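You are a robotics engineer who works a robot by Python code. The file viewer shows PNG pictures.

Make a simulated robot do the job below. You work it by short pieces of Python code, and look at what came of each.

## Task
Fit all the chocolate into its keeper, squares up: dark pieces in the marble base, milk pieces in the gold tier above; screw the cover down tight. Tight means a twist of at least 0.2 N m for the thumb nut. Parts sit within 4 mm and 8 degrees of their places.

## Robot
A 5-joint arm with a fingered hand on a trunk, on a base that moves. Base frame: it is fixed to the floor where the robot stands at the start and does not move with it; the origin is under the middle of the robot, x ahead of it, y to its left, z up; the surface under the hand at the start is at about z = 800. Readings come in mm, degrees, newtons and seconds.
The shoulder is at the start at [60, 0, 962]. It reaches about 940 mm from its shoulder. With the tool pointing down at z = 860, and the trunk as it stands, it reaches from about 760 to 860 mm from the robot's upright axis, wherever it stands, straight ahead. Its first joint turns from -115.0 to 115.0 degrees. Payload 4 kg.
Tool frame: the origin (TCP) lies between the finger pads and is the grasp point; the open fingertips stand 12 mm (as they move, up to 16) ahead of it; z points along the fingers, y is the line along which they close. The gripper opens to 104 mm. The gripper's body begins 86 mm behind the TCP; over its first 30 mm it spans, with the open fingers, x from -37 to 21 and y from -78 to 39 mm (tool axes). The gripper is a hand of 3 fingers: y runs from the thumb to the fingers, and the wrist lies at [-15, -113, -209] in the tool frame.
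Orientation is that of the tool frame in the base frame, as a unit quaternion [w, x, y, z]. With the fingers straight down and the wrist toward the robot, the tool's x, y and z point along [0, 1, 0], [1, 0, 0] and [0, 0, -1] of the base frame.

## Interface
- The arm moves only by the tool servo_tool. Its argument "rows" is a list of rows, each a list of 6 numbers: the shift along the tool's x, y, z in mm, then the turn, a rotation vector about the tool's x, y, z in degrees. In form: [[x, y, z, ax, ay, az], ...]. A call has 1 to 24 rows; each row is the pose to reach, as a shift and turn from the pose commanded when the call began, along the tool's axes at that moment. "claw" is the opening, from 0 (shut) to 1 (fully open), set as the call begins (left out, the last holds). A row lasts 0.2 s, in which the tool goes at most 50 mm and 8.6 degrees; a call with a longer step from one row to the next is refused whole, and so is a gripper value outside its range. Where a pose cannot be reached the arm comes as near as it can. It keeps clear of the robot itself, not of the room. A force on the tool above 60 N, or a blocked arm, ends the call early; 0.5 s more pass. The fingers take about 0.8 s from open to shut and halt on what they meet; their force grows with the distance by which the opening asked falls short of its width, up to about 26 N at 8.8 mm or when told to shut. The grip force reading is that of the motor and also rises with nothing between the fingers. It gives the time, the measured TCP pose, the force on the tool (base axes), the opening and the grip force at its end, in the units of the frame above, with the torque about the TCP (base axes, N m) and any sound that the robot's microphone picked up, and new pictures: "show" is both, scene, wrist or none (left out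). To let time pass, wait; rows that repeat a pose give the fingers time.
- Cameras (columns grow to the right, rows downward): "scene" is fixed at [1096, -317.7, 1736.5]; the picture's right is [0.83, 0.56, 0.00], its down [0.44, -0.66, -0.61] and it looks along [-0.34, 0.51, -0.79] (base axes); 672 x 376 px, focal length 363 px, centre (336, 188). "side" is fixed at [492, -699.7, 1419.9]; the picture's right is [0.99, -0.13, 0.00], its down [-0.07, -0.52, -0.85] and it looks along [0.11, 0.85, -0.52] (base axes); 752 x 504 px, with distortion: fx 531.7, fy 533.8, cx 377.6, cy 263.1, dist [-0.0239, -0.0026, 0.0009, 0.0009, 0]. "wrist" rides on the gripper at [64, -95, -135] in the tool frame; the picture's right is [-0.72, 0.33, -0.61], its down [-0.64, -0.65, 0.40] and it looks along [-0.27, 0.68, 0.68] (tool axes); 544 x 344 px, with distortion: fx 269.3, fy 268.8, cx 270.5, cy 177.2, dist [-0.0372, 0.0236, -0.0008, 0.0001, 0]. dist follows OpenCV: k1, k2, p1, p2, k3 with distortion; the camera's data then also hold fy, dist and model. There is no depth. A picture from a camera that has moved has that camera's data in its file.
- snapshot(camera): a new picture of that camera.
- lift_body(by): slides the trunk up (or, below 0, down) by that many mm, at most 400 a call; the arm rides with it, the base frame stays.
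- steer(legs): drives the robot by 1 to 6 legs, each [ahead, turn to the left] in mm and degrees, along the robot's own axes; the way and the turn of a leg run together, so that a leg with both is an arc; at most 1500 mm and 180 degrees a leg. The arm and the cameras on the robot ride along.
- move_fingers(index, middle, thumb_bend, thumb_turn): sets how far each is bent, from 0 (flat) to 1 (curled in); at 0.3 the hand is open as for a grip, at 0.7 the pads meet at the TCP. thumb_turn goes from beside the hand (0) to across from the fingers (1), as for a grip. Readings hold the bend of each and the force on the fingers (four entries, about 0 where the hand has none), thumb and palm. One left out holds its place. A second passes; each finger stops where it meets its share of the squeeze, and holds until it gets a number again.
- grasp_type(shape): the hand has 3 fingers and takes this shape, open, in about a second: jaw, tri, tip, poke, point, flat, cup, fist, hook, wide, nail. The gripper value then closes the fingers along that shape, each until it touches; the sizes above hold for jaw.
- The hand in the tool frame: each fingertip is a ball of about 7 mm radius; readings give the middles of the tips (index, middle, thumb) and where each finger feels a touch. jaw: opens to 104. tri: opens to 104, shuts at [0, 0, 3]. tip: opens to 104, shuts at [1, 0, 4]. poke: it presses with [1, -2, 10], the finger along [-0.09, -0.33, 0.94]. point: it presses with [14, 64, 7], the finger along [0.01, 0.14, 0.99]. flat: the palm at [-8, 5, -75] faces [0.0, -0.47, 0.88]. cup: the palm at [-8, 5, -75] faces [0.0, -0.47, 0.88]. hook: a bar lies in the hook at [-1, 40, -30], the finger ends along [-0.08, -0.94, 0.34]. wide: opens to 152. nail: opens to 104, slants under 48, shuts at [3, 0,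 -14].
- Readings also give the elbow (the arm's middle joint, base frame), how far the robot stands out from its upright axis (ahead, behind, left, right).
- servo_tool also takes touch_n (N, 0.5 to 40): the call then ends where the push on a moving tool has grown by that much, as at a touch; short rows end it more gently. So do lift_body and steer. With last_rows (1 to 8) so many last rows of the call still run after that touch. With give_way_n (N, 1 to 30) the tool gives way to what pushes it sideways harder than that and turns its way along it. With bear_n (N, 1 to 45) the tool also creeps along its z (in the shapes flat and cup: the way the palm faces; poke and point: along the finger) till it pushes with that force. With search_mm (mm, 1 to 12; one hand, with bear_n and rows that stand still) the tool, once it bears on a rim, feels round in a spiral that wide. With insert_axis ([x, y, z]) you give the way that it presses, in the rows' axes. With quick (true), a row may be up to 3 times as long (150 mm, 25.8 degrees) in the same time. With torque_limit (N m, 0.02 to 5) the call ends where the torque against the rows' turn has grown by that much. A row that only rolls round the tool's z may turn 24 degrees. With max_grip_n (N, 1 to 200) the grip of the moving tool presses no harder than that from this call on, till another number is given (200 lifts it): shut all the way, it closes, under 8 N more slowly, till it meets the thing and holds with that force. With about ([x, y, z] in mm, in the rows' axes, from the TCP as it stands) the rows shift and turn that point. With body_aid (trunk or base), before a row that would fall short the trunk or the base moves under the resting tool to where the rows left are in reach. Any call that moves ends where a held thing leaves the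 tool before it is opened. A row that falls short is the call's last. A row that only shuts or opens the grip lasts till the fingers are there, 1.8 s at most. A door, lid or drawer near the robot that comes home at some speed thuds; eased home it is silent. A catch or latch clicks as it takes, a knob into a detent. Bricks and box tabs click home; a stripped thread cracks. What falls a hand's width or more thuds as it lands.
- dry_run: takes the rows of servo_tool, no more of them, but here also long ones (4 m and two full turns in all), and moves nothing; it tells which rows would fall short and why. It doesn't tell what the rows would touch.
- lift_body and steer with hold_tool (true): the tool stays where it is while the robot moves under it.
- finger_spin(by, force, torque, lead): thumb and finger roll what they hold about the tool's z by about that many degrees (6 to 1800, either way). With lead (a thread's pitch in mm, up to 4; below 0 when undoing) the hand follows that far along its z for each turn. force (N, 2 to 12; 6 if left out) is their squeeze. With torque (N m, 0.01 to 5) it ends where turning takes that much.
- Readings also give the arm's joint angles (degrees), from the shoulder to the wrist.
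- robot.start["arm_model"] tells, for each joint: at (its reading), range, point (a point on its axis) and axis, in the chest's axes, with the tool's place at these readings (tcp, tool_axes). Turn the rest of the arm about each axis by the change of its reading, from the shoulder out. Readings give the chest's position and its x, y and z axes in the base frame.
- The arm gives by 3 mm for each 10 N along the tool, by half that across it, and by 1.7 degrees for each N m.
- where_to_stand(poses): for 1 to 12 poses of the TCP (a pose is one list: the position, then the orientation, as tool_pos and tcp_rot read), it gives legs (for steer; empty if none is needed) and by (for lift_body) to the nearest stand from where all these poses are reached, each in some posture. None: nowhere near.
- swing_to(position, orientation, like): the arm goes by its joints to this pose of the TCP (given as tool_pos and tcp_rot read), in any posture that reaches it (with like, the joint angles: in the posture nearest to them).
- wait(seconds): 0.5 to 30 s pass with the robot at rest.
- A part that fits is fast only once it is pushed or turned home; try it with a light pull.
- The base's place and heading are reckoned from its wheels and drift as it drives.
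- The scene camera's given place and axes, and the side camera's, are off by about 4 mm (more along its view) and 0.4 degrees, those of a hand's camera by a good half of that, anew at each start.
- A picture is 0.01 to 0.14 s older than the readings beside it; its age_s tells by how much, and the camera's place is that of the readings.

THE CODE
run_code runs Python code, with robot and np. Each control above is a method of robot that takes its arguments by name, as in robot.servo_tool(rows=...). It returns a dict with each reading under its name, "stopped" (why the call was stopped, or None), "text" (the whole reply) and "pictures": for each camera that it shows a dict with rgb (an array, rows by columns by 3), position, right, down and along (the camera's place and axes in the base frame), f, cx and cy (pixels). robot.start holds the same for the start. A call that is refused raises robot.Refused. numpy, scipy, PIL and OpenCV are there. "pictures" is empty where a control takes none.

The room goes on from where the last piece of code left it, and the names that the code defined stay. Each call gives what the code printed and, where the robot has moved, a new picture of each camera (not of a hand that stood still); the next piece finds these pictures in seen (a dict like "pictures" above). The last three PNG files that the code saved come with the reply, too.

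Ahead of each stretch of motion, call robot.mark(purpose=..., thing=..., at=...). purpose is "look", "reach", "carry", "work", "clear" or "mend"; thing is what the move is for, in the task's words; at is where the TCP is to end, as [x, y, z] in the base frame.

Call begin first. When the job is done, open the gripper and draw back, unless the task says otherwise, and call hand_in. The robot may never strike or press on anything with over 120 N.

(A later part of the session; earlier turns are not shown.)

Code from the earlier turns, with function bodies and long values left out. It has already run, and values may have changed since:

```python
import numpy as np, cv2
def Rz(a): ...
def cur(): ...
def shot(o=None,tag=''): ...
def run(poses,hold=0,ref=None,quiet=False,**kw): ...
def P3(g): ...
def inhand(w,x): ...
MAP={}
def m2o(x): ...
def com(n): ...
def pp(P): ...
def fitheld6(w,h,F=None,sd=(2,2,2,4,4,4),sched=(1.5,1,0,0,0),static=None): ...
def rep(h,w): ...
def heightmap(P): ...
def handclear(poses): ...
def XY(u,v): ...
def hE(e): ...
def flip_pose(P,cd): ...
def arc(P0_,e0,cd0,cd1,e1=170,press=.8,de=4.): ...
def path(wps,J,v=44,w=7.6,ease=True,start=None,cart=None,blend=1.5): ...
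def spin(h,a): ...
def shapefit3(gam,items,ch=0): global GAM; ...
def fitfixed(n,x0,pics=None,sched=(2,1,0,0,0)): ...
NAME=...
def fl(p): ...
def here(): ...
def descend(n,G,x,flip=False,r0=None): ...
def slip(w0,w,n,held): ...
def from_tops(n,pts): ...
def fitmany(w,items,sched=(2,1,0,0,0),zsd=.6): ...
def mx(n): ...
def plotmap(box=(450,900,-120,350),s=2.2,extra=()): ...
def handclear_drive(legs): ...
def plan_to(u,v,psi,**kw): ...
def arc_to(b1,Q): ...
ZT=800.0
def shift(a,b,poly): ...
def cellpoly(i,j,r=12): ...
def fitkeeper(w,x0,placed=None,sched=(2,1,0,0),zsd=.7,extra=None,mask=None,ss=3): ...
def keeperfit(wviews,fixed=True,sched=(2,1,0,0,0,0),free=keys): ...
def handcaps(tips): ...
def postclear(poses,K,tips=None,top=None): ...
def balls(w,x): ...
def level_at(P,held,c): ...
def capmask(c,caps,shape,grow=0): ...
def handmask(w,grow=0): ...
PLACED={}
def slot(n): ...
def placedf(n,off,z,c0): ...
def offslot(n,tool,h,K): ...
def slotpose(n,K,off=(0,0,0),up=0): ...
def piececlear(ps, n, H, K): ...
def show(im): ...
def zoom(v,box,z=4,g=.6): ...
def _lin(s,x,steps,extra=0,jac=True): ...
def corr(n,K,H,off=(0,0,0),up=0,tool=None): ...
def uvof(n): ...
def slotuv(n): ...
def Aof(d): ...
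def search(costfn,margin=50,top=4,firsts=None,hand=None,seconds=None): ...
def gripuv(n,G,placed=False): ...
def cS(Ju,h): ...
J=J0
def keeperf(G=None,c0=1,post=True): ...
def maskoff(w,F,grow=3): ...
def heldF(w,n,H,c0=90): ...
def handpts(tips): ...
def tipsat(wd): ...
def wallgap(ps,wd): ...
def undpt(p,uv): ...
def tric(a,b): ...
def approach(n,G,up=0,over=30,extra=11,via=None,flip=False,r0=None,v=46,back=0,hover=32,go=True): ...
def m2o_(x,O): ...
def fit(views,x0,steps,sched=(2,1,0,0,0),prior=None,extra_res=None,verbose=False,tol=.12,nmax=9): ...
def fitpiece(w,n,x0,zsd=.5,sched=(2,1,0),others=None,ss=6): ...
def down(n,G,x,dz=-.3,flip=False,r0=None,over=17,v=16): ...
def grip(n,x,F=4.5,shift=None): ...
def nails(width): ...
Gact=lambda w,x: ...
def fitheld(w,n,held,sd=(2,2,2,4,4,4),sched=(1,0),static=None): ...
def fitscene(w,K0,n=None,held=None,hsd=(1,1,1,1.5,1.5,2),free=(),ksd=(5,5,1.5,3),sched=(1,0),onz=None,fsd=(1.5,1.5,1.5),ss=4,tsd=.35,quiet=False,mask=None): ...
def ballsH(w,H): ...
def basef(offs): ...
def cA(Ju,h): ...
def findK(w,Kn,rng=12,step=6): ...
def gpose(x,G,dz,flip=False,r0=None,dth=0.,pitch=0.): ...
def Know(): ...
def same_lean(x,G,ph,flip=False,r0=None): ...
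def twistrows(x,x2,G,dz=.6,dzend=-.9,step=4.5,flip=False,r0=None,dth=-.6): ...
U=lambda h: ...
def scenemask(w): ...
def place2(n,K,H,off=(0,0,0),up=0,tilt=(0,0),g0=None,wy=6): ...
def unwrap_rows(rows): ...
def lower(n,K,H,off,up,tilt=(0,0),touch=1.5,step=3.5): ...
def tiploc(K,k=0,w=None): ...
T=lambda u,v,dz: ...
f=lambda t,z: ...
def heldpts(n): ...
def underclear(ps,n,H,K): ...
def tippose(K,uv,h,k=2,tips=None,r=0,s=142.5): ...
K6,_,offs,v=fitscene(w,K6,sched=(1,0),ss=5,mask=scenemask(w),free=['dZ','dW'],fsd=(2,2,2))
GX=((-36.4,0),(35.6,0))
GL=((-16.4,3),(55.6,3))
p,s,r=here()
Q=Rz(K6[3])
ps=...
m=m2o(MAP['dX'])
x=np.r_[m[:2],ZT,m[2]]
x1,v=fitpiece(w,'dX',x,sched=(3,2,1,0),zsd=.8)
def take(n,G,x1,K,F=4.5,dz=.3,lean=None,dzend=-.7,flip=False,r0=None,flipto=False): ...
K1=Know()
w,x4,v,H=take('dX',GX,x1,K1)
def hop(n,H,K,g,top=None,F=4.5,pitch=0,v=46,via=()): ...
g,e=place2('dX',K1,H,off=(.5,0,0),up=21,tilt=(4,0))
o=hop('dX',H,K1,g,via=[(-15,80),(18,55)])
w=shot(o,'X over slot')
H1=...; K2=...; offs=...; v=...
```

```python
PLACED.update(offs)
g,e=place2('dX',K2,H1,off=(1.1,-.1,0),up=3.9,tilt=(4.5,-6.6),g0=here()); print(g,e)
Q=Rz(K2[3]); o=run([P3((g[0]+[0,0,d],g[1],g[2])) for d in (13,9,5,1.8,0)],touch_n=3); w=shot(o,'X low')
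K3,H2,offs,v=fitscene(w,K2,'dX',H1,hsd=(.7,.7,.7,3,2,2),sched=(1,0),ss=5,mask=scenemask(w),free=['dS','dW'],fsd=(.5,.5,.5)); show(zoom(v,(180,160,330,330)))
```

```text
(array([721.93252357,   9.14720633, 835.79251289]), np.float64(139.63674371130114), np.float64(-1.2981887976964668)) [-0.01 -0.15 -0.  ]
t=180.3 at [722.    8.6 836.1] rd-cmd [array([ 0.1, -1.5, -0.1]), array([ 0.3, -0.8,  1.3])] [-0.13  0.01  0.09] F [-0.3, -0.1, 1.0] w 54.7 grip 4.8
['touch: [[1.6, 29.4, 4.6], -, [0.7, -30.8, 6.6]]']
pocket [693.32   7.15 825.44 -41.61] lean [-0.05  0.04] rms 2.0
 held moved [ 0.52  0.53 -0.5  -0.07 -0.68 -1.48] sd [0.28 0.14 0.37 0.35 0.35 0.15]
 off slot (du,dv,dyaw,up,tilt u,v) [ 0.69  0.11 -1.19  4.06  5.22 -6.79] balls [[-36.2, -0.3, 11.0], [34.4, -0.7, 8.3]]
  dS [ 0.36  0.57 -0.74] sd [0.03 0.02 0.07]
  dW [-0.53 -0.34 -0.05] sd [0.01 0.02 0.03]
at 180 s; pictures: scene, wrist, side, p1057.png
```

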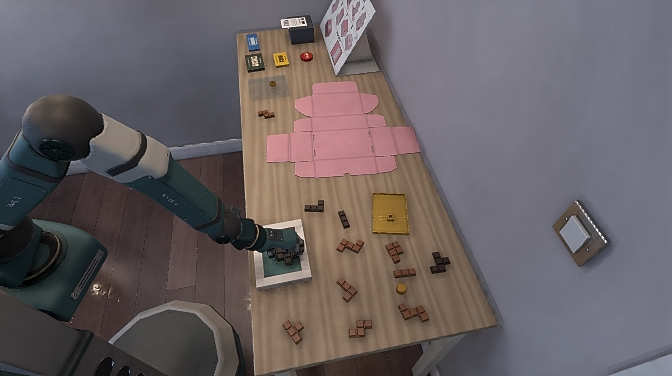

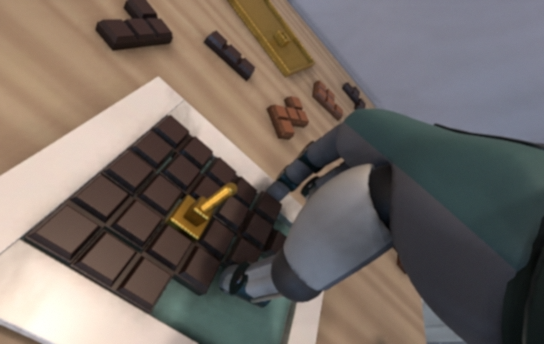

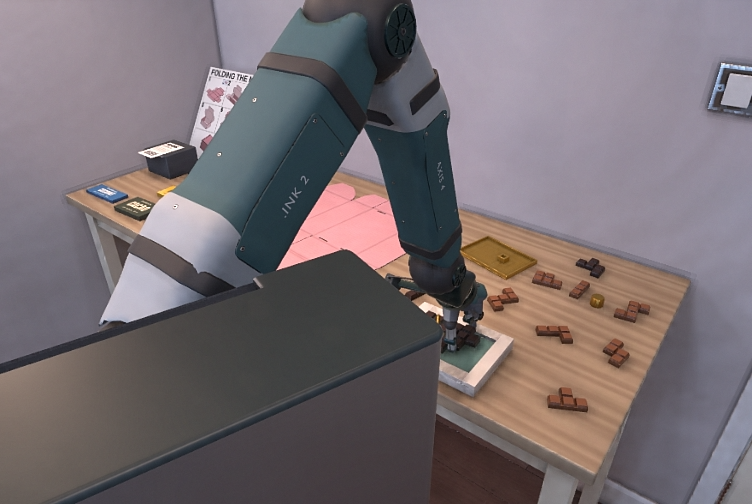

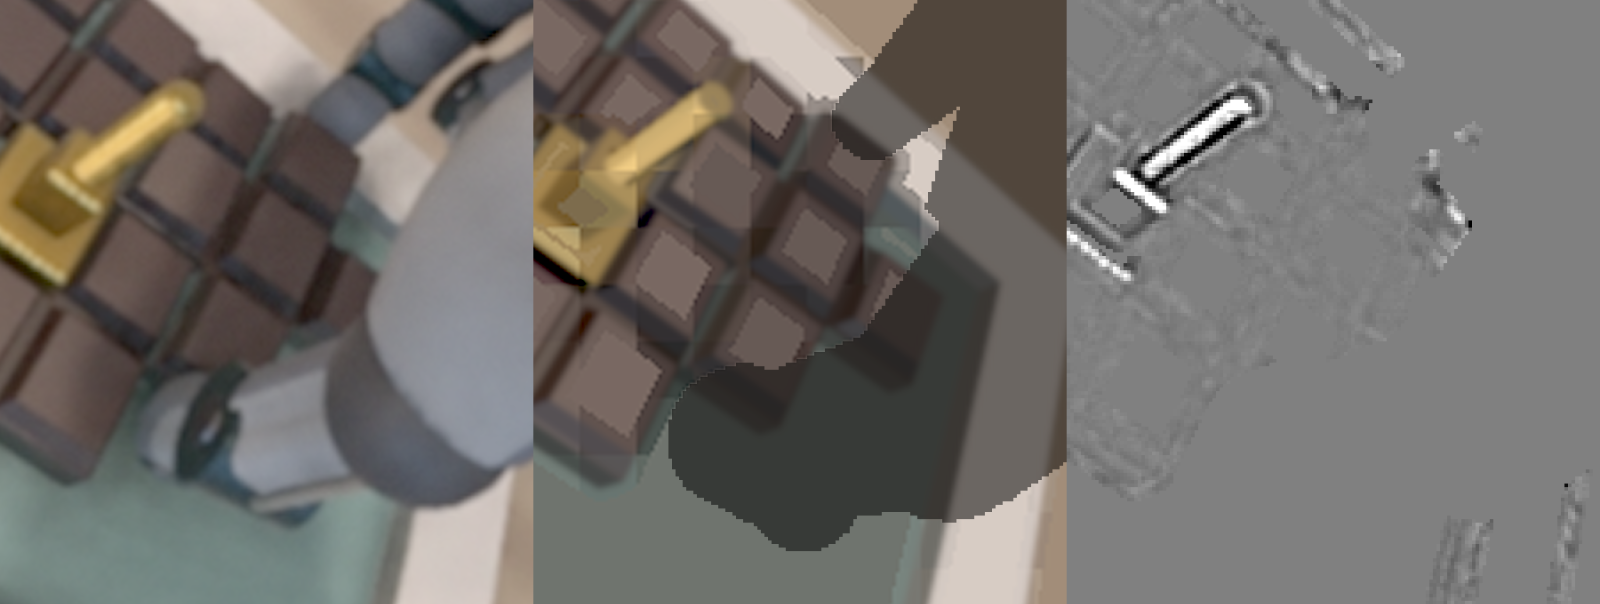

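```python
PLACED.update(offs); p,s,r=here(); robot.mark(purpose='clear',thing=NAME['dX'],at=fl(p+[0,0,50]))
P=P3((p+Q@[-.5,0,0],s,r)); o=run([P,P,P],claw=64/104); w=shot(o,'X let go'); PLACED['dX']=np.zeros(3)
K4,_,offs,v=fitscene(w,K3,sched=(2,1,0),ss=5,mask=scenemask(w),free=['dX'],fsd=(3,3,3,3,5,5)); show(zoom(v,(180,160,330,330)))
K4,_,offs,v=fitscene(w,K4,sched=(1,0),ss=5,mask=scenemask(w),free=['dX'],fsd=(3,3,3)); PLACED.update(offs)
```

```text
t=181.3 at [721.5   8.8 835.9] rd-cmd [array([-0.2, -0.7, -0.8]), array([-0.5,  0. ,  0. ])] [-0.    0.02  0.06] F [0.1, -1.1, 1.0] w 64.8 grip 0.0
['mean force: [-0.16, 0.08, 0.24]']
pocket [693.61   7.84 825.35 -41.53] lean [-0.05  0.06] rms 2.4
  dX [-0.3  -1.02 -0.54 -0.04  0.4   0.41] sd [0.22 0.35 0.25 0.41 0.3  0.4 ]
pocket [693.61   7.84 825.35 -41.53] lean [-0.05  0.06] rms 2.4
  dX [-0.22 -1.06 -0.69] sd [0.07 0.06 0.2 ]
at 181 s; pictures: scene, wrist, side, p1058.png
```

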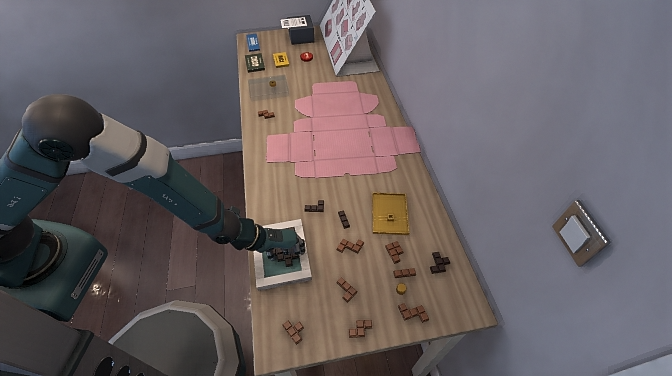

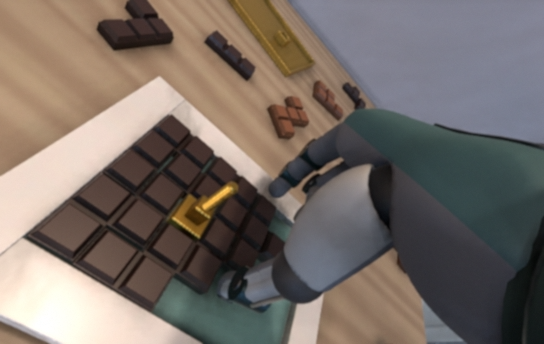

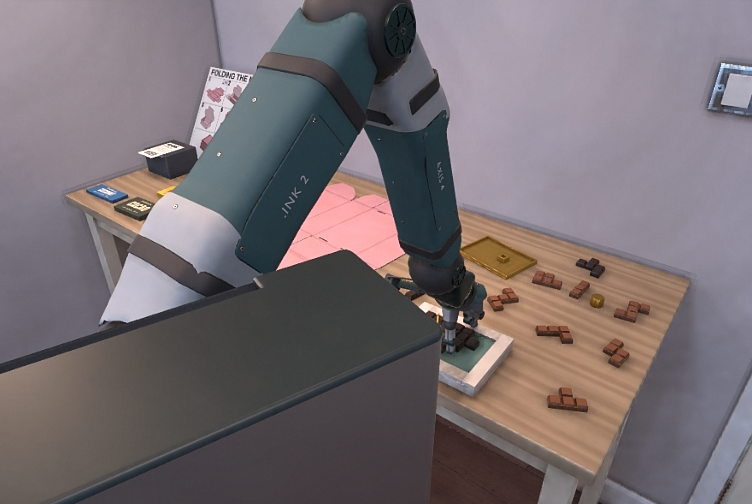

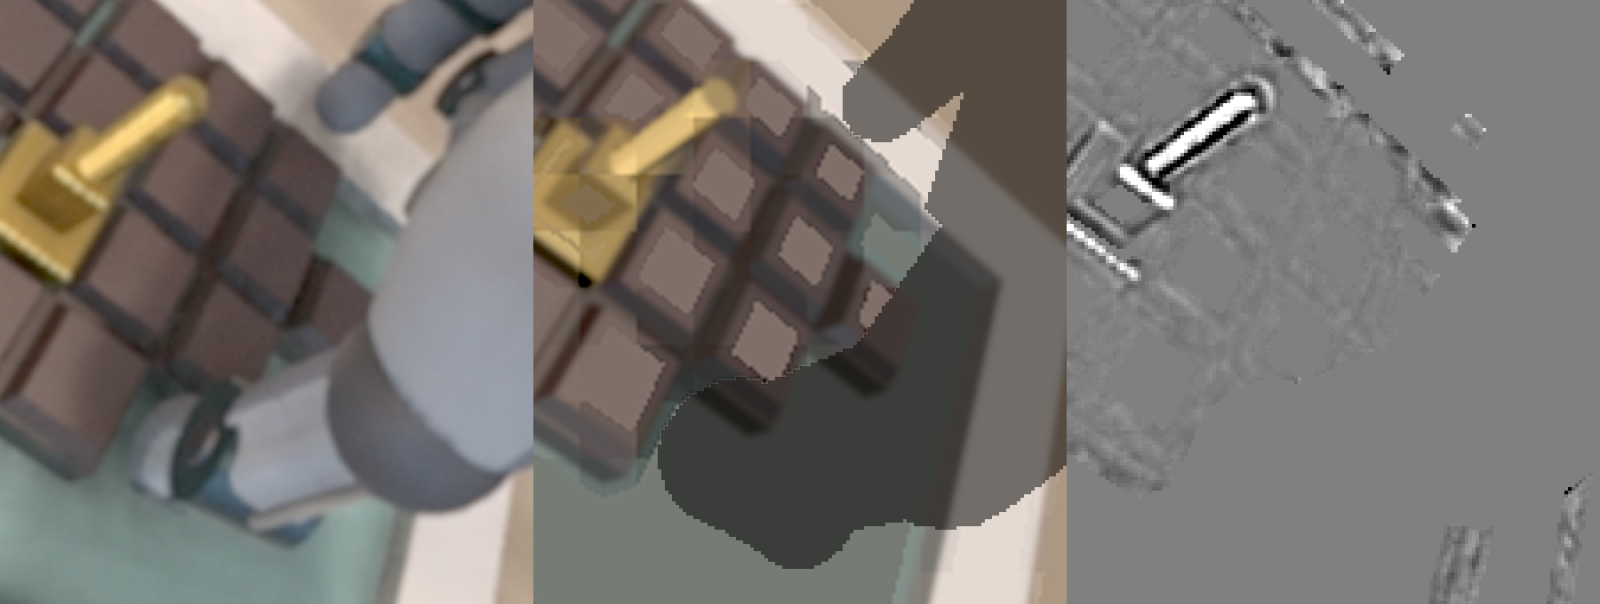

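```python
def goto(n,G,K,lift=890,extra=12,over=20,via=(),claw_after=1,flip=False,r0=None,back=0,away=(0,0)):
    p,s,r=here(); Q=Rz(K[3]); a=Q@[away[0],away[1],0]
    ps=approach(n,G,over=over,extra=extra,via=[(np.r_[(p+a)[:2],lift],s,r)]+list(via),go=False,flip=flip,r0=r0,back=back)
    m=m2o(MAP[n]); x=np.r_[m[:2],ZT,m[2]]; g,wd,ph=gpose(x,G,0,flip,r0)
    pc=min(postclear(ps,K)[0],postclear(ps[claw_after:],K,tipsat(wd+extra))[0]); print('post',pc); assert pc>4 and handclear(ps[2:])[0]>6
    robot.mark(purpose='reach',thing=NAME[n],at=fl(g[0]))
    if claw_after: run(ps[:claw_after],quiet=True)
    o=run(ps[claw_after:],claw=(wd+extra)/104,ref=ps[claw_after-1] if claw_after else None); w=shot(o,'over '+n); x1,v=fitpiece(w,n,x,sched=(3,2,1,0),zsd=.8); print('map',x.round(1)); return w,x1,v
K4[2]=825.0; w,x1,v=goto('dL',GL,K4,claw_after=0); show(v.pic(4))
assert v.rms<2.6 and np.linalg.norm(x1[:2]-m2o(MAP['dL'])[:2])<6
w,x4,v,H=take('dL',GL,x1,K1); show(v.pic(4)); print(place2('dL',K1,H,up=12,tilt=(3,0)))
Hf,v=fitheld(w,'dL',H,sd=(1,1,1,5,3,2))
```

```text
tilt 17.6 joints [59.6 51.1 95.2 -6.4 28. ] r 649
7 rows, clear (40.2, 'pose', 4, 'part', 9) wall 682.6
post 8.3
t=183.1 at [668.2 187.2 844.9] rd-cmd [array([ 0.2, -0. ,  0.8]), array([ 0.9, -0.5,  0.3])] [ 0.    0.08 -0.06] F [-0.8, 0.6, 0.0] w 71.2 grip 0.0
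dL fit [653.   174.55 800.15  34.95] sd [0.11 0.08 0.21 0.08] rms 1.9
map [653.  173.8 800.   37.7]
t=184.1 at [668.6 187.6 812.8] rd-cmd [array([-0.1,  0.7, -0.8]), array([ 0.1,  0. , -0.1])] [-0.11 -0.03  0.06] F [0.1, 0.4, -0.4] w 71.2 grip 0.1
dL fit [653.41 174.63 801.05  34.91] sd [0.07 0.05 0.12 0.06] rms 1.6
tilt 19.9 balls on piece [array([-23.9,   3.1,   9.7]), array([61.5,  3. ,  7.5])] want ((-16.4, 3), (55.6, 3))
shift [ 0.8 -0.   0. ]
t=186.0 at [668.5 187.8 812.8] rd-cmd [array([-0.2,  0.9, -0.2]), array([0. , 0.2, 0.4])] [-0.02 -0.01  0.02] F [0.8, 0.0, 1.4] w 54.2 grip 4.5
['mean force: [0.17, -0.11, 0.47]', 'touch: [[-1.1, 27.7, 6.0], -, [0.0, -32.3, 5.9]]']
dL fit [650.15 173.06 801.03  34.6 ] sd [0.08 0.05 0.11 0.08] rms 1.4
balls on piece [array([-14.8,   2.7,   9.8]), array([55.2,  3.3,  7.7])] [5.6, 0.1, 0.0, 0.0, 4.7, 0.0]
lean -4.5 twist 32.7
t=188.3 at [664.8 187.4 812.3] rd-cmd [array([-1.6, -1. , -1. ]), array([-0.1,  0.5,  1.4])] [ 0.07 -0.01  0.01] F [-0.2, 0.7, 3.7] w 54.4 grip 4.9
['touch: [[0.5, 25.6, 3.6], -, [1.7, -33.6, 5.1]]']
dL fit [658.88 164.54 800.13  67.13] sd [0.09 0.06 0.1  0.05] rms 1.1
[array([-15. ,   3.4,   9.4]), array([54.2,  3.9,  8.4])] [4.5, 0.0, 0.0, 0.0, 5.2, 0.0]
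((array([750.26961023, -12.93626886, 842.38282715]), np.float64(139.56632395503166), np.float64(-7.636087835188819)), array([-0.04, -0.38, -0.01]))
held dL [ 0.15 -0.09 -0.22  0.27 -0.15  0.13] sd [0.1  0.07 0.11 0.17 0.18 0.11] rms 1.1 balls [[-15.1, 3.6, 9.7], [54.1, 3.9, 8.5]]
at 188 s; pictures: scene, wrist, side, p1059.png, p1060.png
```

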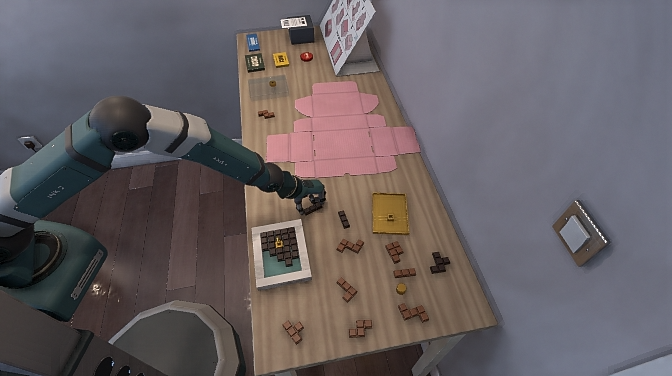

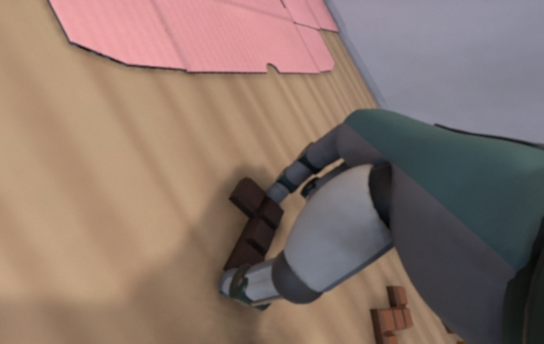

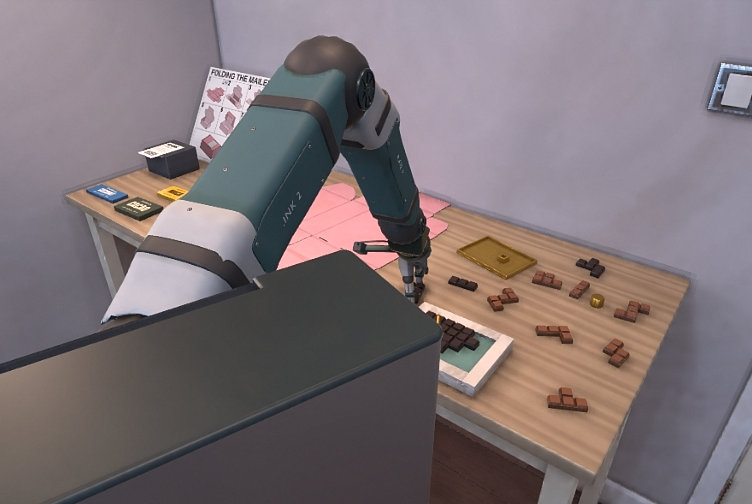

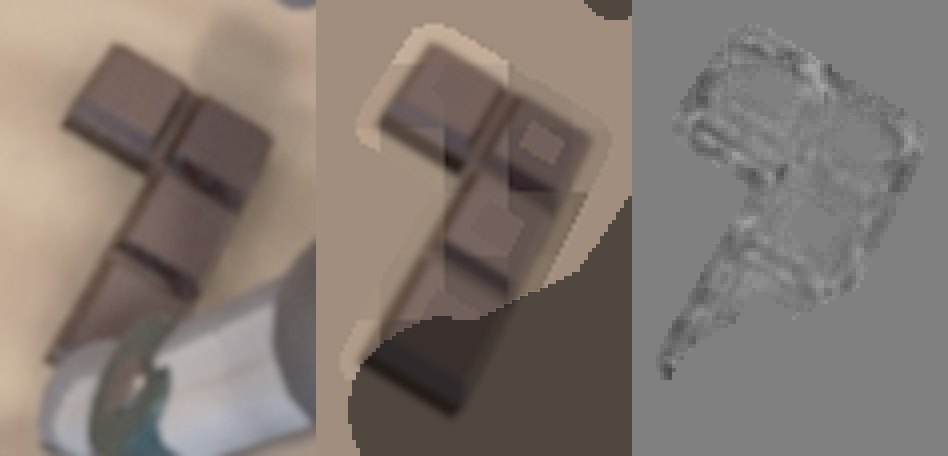

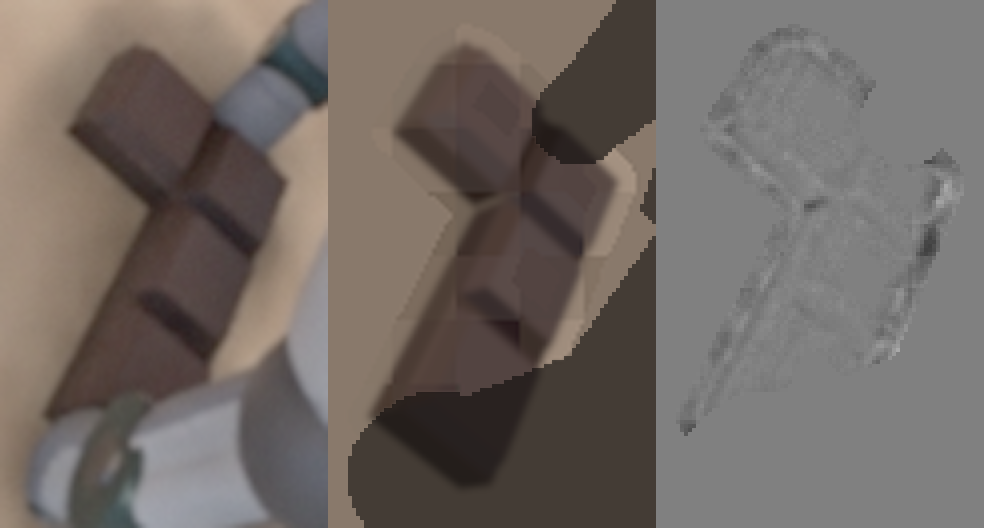

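```python
def hop(n,H,K,g,top=None,F=4.5,pitch=0,v=46,via=(),press=0):
    p,s,r=here(); top=top or max(g[0][2]+6,850); B=P3((p+[0,0,5],s+pitch,r)); V=[(K[:3]+Rz(K[3])@[a,b,0])[:2] for a,b in via]
    d=(V[0] if V else g[0][:2])-p[:2]; d=d/np.linalg.norm(d)
    ps=[B]+path([(np.r_[p[:2]+d*10,top],s,r)]+[(np.r_[q,top],g[1],g[2]) for q in V]+[(np.r_[g[0][:2],max(top-2,g[0][2]+3)],g[1],g[2]),g],J,v=v,blend=.6,start=B)
    uc=underclear(ps,n,H,K); pc=piececlear(ps,n,H,K); hc=postclear(ps,K); print(len(ps),'rows; under',uc,'post',pc,hc)
    assert uc[0]>3.5 and pc[0]>3 and hc[0]>4
    if press: ps=[P3((p-[0,0,press],s+pitch,r))]*2+ps
    robot.mark(purpose='carry',thing=NAME[n],at=fl(g[0]-[0,0,12]))
    o=run(ps,claw=0,max_grip_n=F); MAP.pop(n,None); return o
g,e=place2('dL',K1,H,off=(0,0,0),up=21,tilt=(4,0)); o=hop('dL',H,K1,g,via=[(0,85)],press=1.1); w=shot(o,'L over slot')
K2,H1,offs,v=fitscene(w,K1,'dL',H,hsd=(1,1,1,4,2,2),sched=(2,1,0),ss=5,mask=scenemask(w),free=['dX'],fsd=(.5,.5,.5)); show(v.pic(2)); show(zoom(v,(180,160,330,330)))
```

```text
8 rows; under (6.1, 7.0) post (35.7, 4.75) (31.1, 'pose', 4, 'part', 2)
t=190.7 at [749.7 -13.1 851.3] rd-cmd [array([-0.6, -0.4, -0. ]), array([-0.6,  0.4,  0. ])] [ 0.17  0.15 -0.18] F [0.6, -0.1, 1.0] w 54.3 grip 4.4
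['touch: [[-0.1, 26.2, 4.9], -, [0.0, -33.3, 5.9]]']
pocket [693.9    7.1  825.77 -41.5 ] lean [-0.21  0.06] rms 2.0
 held moved [ 0.43 -1.45 -1.73 -6.36  0.14  0.68] sd [0.14 0.1  0.16 0.23 0.32 0.19]
 off slot (du,dv,dyaw,up,tilt u,v) [ 0.04 -0.04  0.53 18.55  4.05 -6.57] balls [[-15.4, 4.1, 11.0], [53.8, 3.9, 10.1]]
  dX [-0.26 -1.03 -0.77] sd [0.03 0.02 0.08]
at 191 s; pictures: scene, wrist, side, p1061.png, p1062.png
```

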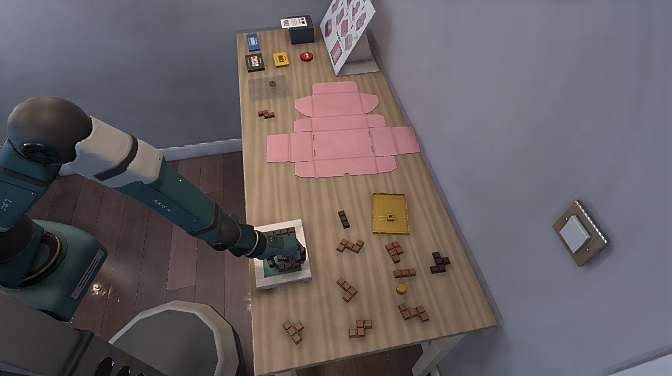

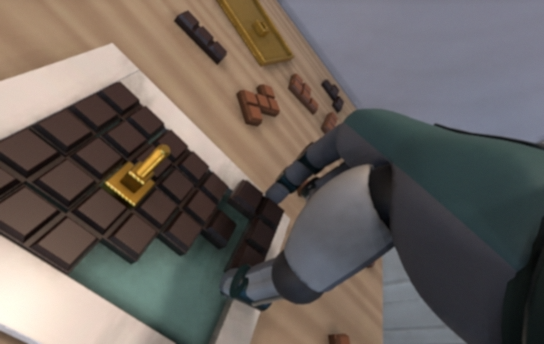

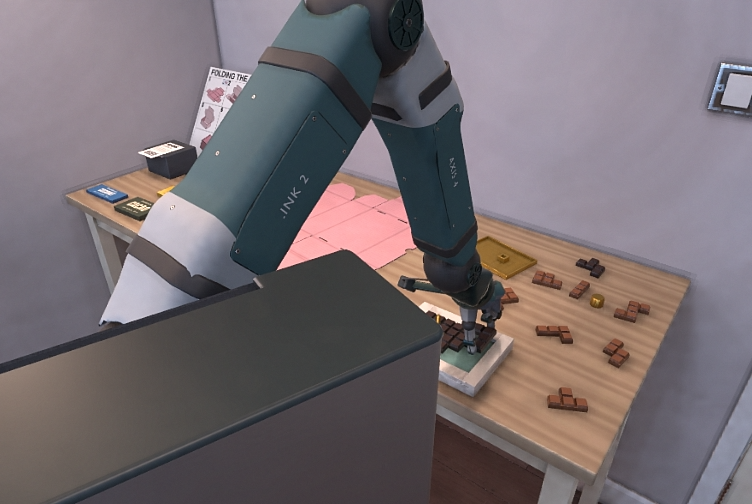

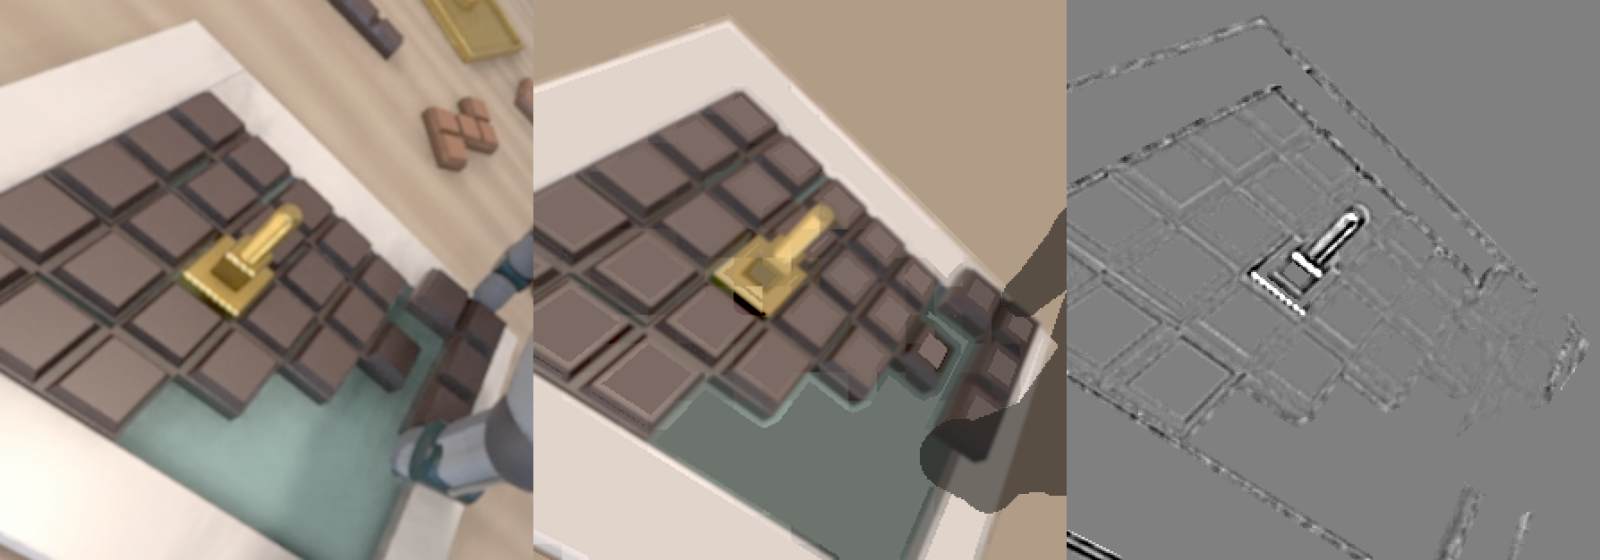

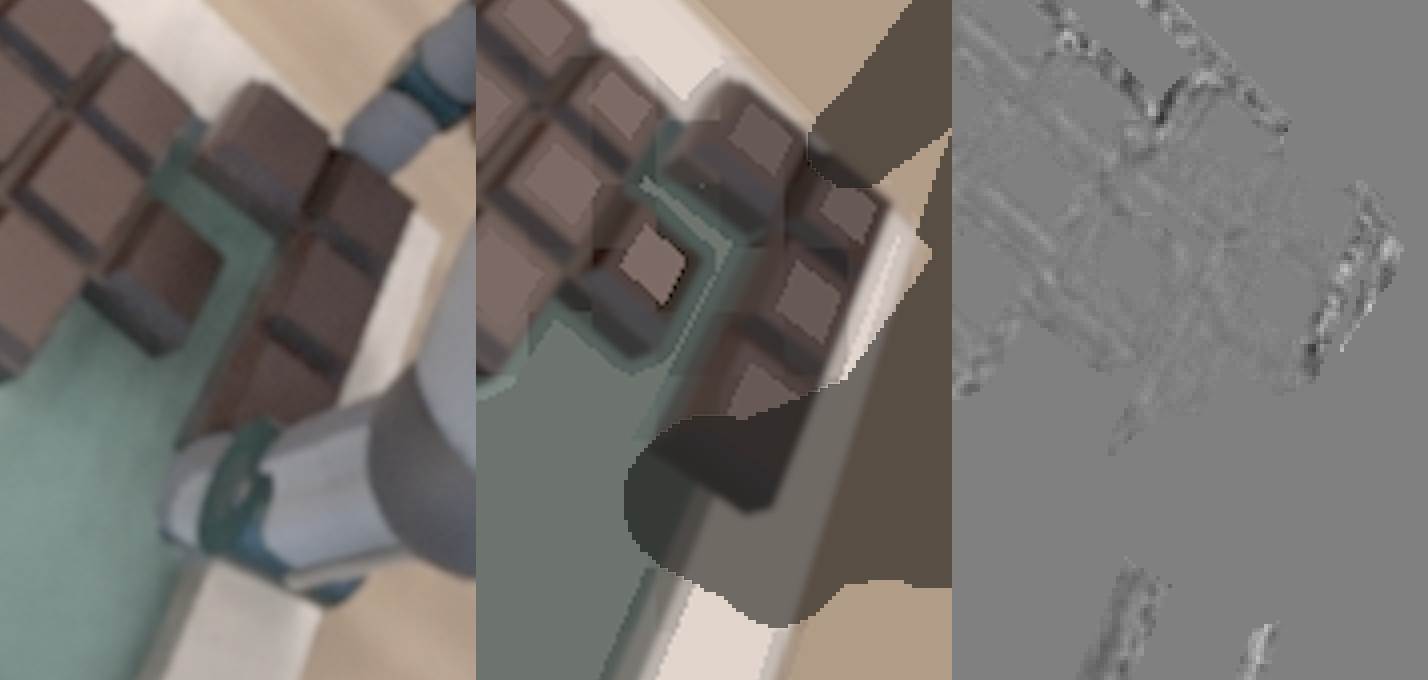

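```python
PLACED.update(offs)
g,e=place2('dL',K2,H1,off=(.3,-.4,0),up=3.3,tilt=(4,-6.2),g0=here()); print(g,e)
Q=Rz(K2[3]); o=run([P3((g[0]+[0,0,d],g[1],g[2])) for d in (11,6.5,2.5,0)],touch_n=3); w=shot(o,'L low')
K3,H2,offs,v=fitscene(w,K2,'dL',H1,hsd=(.7,.7,.7,3,2,2),sched=(1,0),ss=5,mask=scenemask(w),free=['dX'],fsd=(.5,.5,.5)); show(zoom(v,(180,160,330,330)))
```

```text
(array([749.63865171, -13.5342318 , 836.0887738 ]), np.float64(138.42150279501493), np.float64(-6.790307883767644)) [-0.01 -0.14 -0.  ]
t=192.0 at [749.6 -13.7 836.2] rd-cmd [array([-0.2, -1.3,  0.8]), array([ 0. ,  0.4, -0.1])] [-0.03 -0.07  0.02] F [-0.5, 0.2, 2.6] w 53.9 grip 4.7
['touch: [[1.0, 29.3, 8.0], -, [0.4, -32.8, 4.7]]']
pocket [693.45   7.24 826.09 -41.55] lean [-0.2   0.09] rms 2.1
 held moved [ 0.35 -0.03 -0.38 -0.45 -0.21 -0.73] sd [0.17 0.09 0.2  0.23 0.33 0.17]
 off slot (du,dv,dyaw,up,tilt u,v) [ 0.86  0.08 -0.68  2.8   4.46 -6.74] balls [[-15.7, 3.5, 11.5], [53.5, 4.2, 10.4]]
  dX [-0.25 -1.04 -0.8 ] sd [0.03 0.02 0.07]
at 192 s; pictures: scene, wrist, side, p1063.png
```

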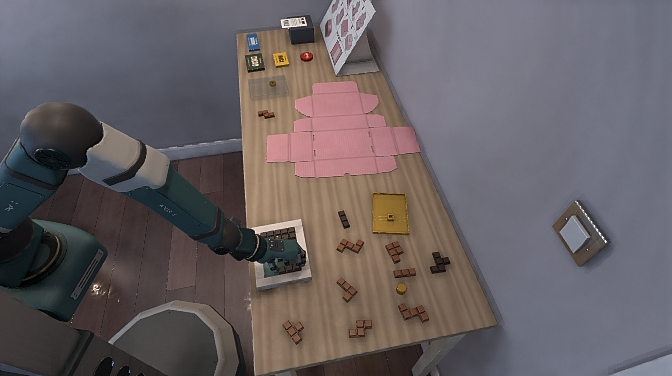

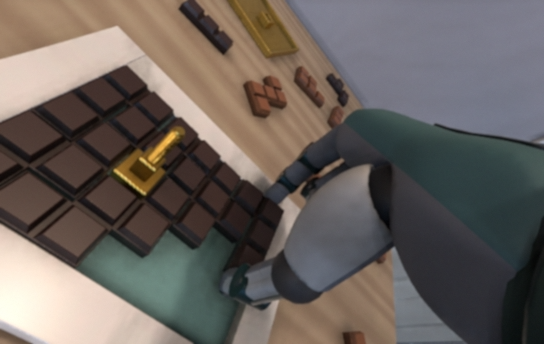

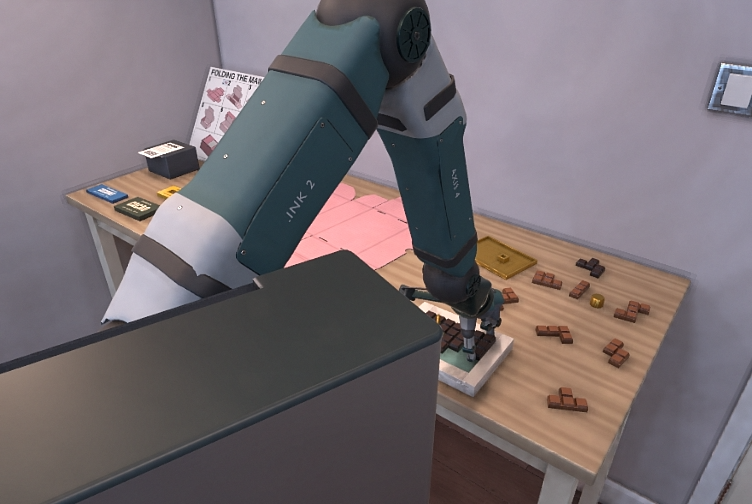

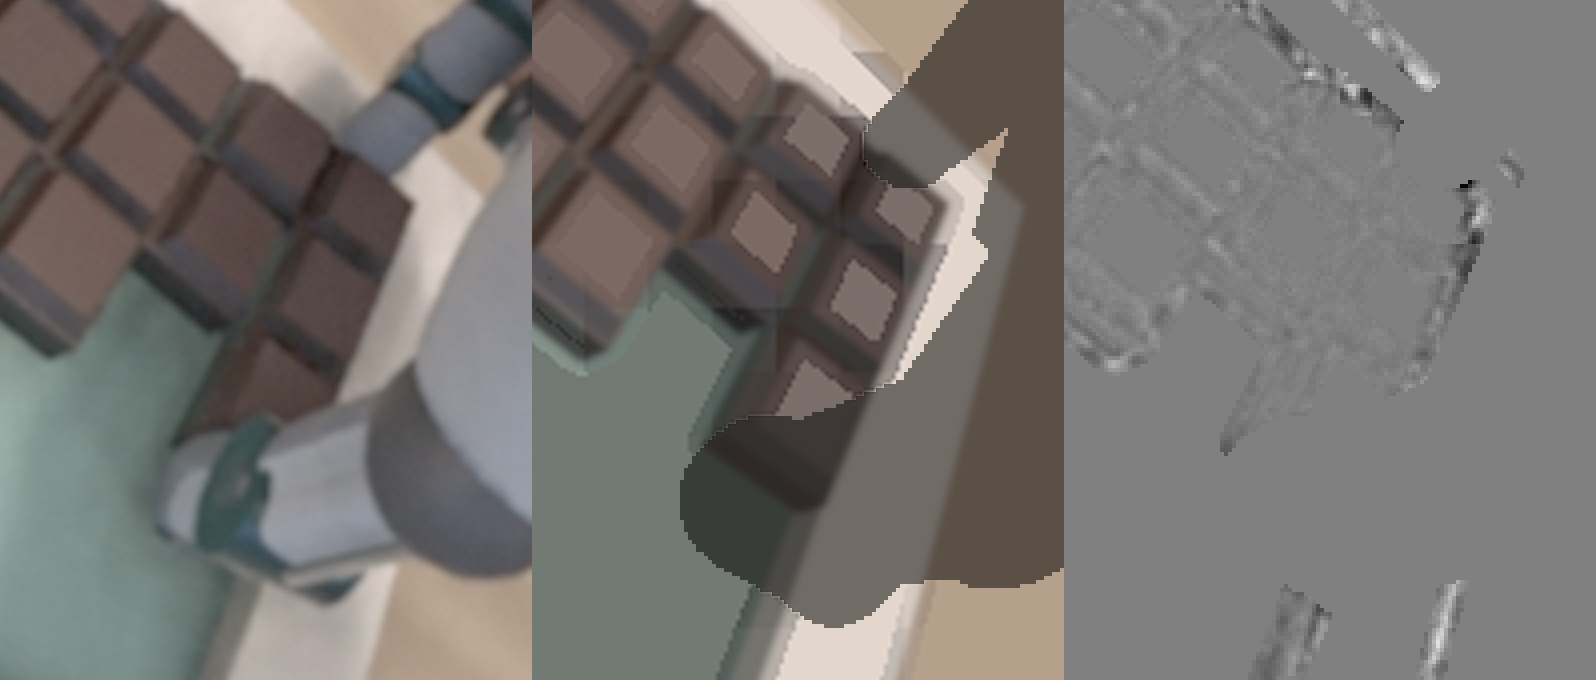

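```python
p,s,r=here(); P=P3((p+Q@[-.7,.3,.3],s,r)); o=run([P])
robot.mark(purpose='clear',thing=NAME['dL'],at=fl(p+[0,0,50]))
o=run([cur()],claw=64/104); w=shot(o,'L let go'); PLACED['dL']=np.zeros(3)
K4,_,offs,v=fitscene(w,K3,sched=(2,1,0),ss=5,mask=scenemask(w),free=['dL'],fsd=(3,3,3,3,5,5)); show(zoom(v,(180,160,330,330)))
K4,_,offs,v=fitscene(w,K4,sched=(1,0),ss=5,mask=scenemask(w),free=['dL','dX'],fsd=(3,3,3)); PLACED.update(offs); print(tiploc(K4,2),tiploc(K4,0))
```

```text
t=192.5 at [749.2 -13.2 836.4] rd-cmd [array([-0.3, -1.4,  0.2]), array([-0.1,  0.2, -0.8])] [ 0.03 -0.03 -0.02] F [1.3, -1.3, 2.7] w 53.9 grip 4.0
['touch: [[1.1, 29.0, 7.5], -, [-0.5, -32.9, 5.1]]']
t=193.7 at [749.1 -13.3 836. ] rd-cmd [array([-0.6, -1. , -2. ]), array([-0.1,  0.6, -0.9])] [0.02 0.   0.02] F [-0.5, -0.5, 1.5] w 62.4 grip 0.0
['mean force: [-0.45, -0.52, 1.96]', 'touch: [[2.2, 39.9, 12.2], -, -]']
pocket [693.8    6.93 826.81 -41.52] lean [-0.22  0.09] rms 2.1
  dL [-1.54 -2.44 -1.2   2.06 -0.88 -0.94] sd [0.12 0.2  0.21 0.19 0.32 0.24]
pocket [693.8    6.92 826.85 -41.51] lean [-0.22  0.11] rms 2.1
  dL [-0.44 -0.57 -0.88] sd [0.04 0.05 0.12]
  dX [-0.28 -1.08 -0.81] sd [0.03 0.02 0.07]
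[ 54.88782436 -18.47757909   9.17169947] [54.55929385 58.27142788 14.08413226]
at 194 s; pictures: scene, wrist, side, p1064.png
```

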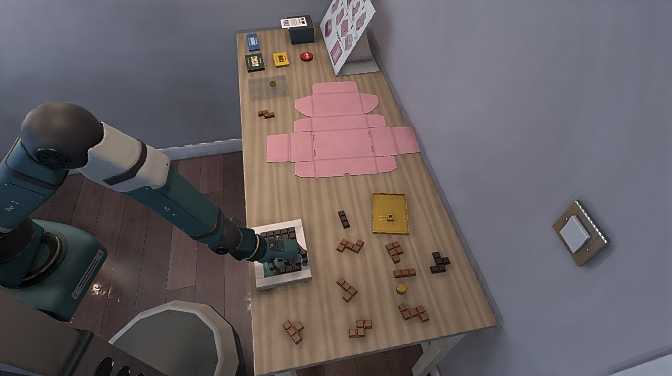

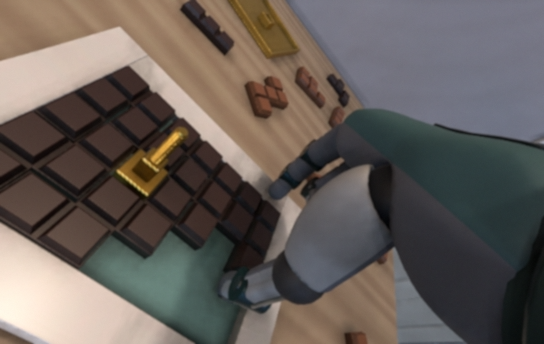

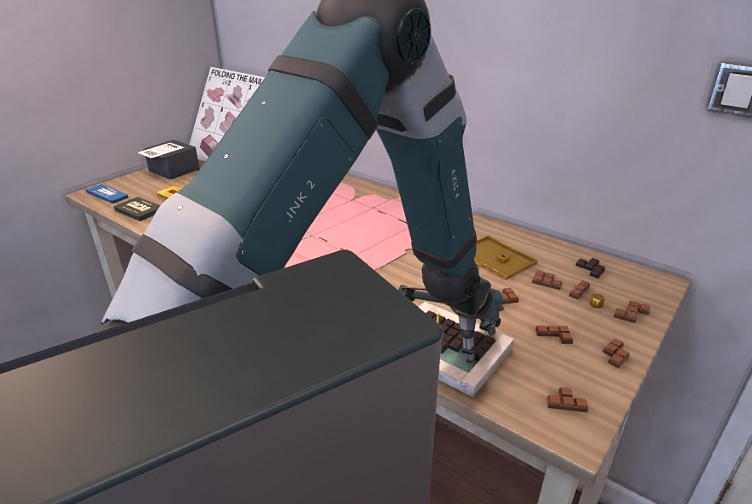

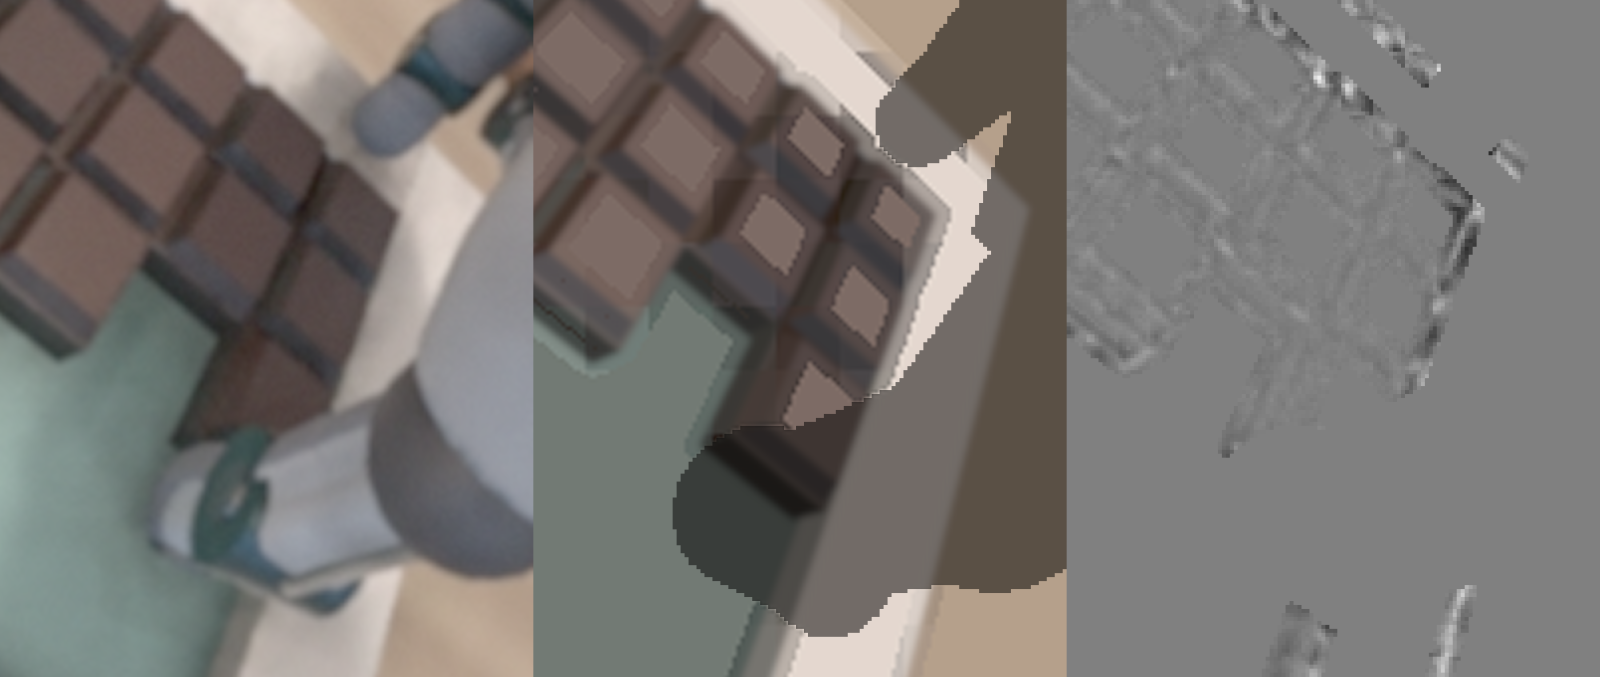

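```python
K4[2]=825.6; ti=tiploc(K4,2); p,s,r=here(); Q=Rz(K4[3]); T=lambda u,v,dz=1.4:P3((p+Q@[u-ti[0],v-ti[1],dz],s,r))
ps=[T(55.5,-16.0),T(55.5,-16.0),T(49,-19.5),T(40.5,-18),T(40.5,-6),T(43.6,-4),T(43.6,-4),T(40.5,-8),T(40,-20),T(30,-21.5),T(21.5,-20),T(21.5,-16.0),T(21.5,-16.0)]
print(postclear(ps,K4)); robot.mark(purpose='work',thing=NAME['dL'],at=fl(ps[-1][0]))
o=run(ps); w=shot(o,'snug L X'); print(tiploc(K4,2))
K5,_,offs,v=fitscene(w,K4,sched=(2,1,0),ss=5,mask=scenemask(w),free=['dL','dX','dW'],fsd=(2,2,2)); PLACED.update(offs); show(v.pic(2))
```

```text
(26.6, 'pose', 11, 'part', 0)
t=196.4 at [725.9  10.7 837.2] rd-cmd [array([-0.4, -0. , -0.7]), array([ 1.2,  0.2, -0.5])] [0.04 0.   0.05] F [0.1, -0.7, 1.2] w 63.8 grip 0.1
['touch: [-, -, [0.0, -33.5, 6.0]]']
[ 24.09198333 -15.80347556  11.60045584]
pocket [693.81   7.31 826.55 -41.46] lean [-0.14  0.11] rms 2.2
  dL [0.79 0.57 0.05] sd [0.08 0.04 0.16]
  dX [-0.47  0.53 -0.43] sd [0.07 0.05 0.19]
  dW [-0.54 -0.46 -0.15] sd [0.01 0.02 0.03]
at 196 s; pictures: scene, wrist, side, p1065.png
```

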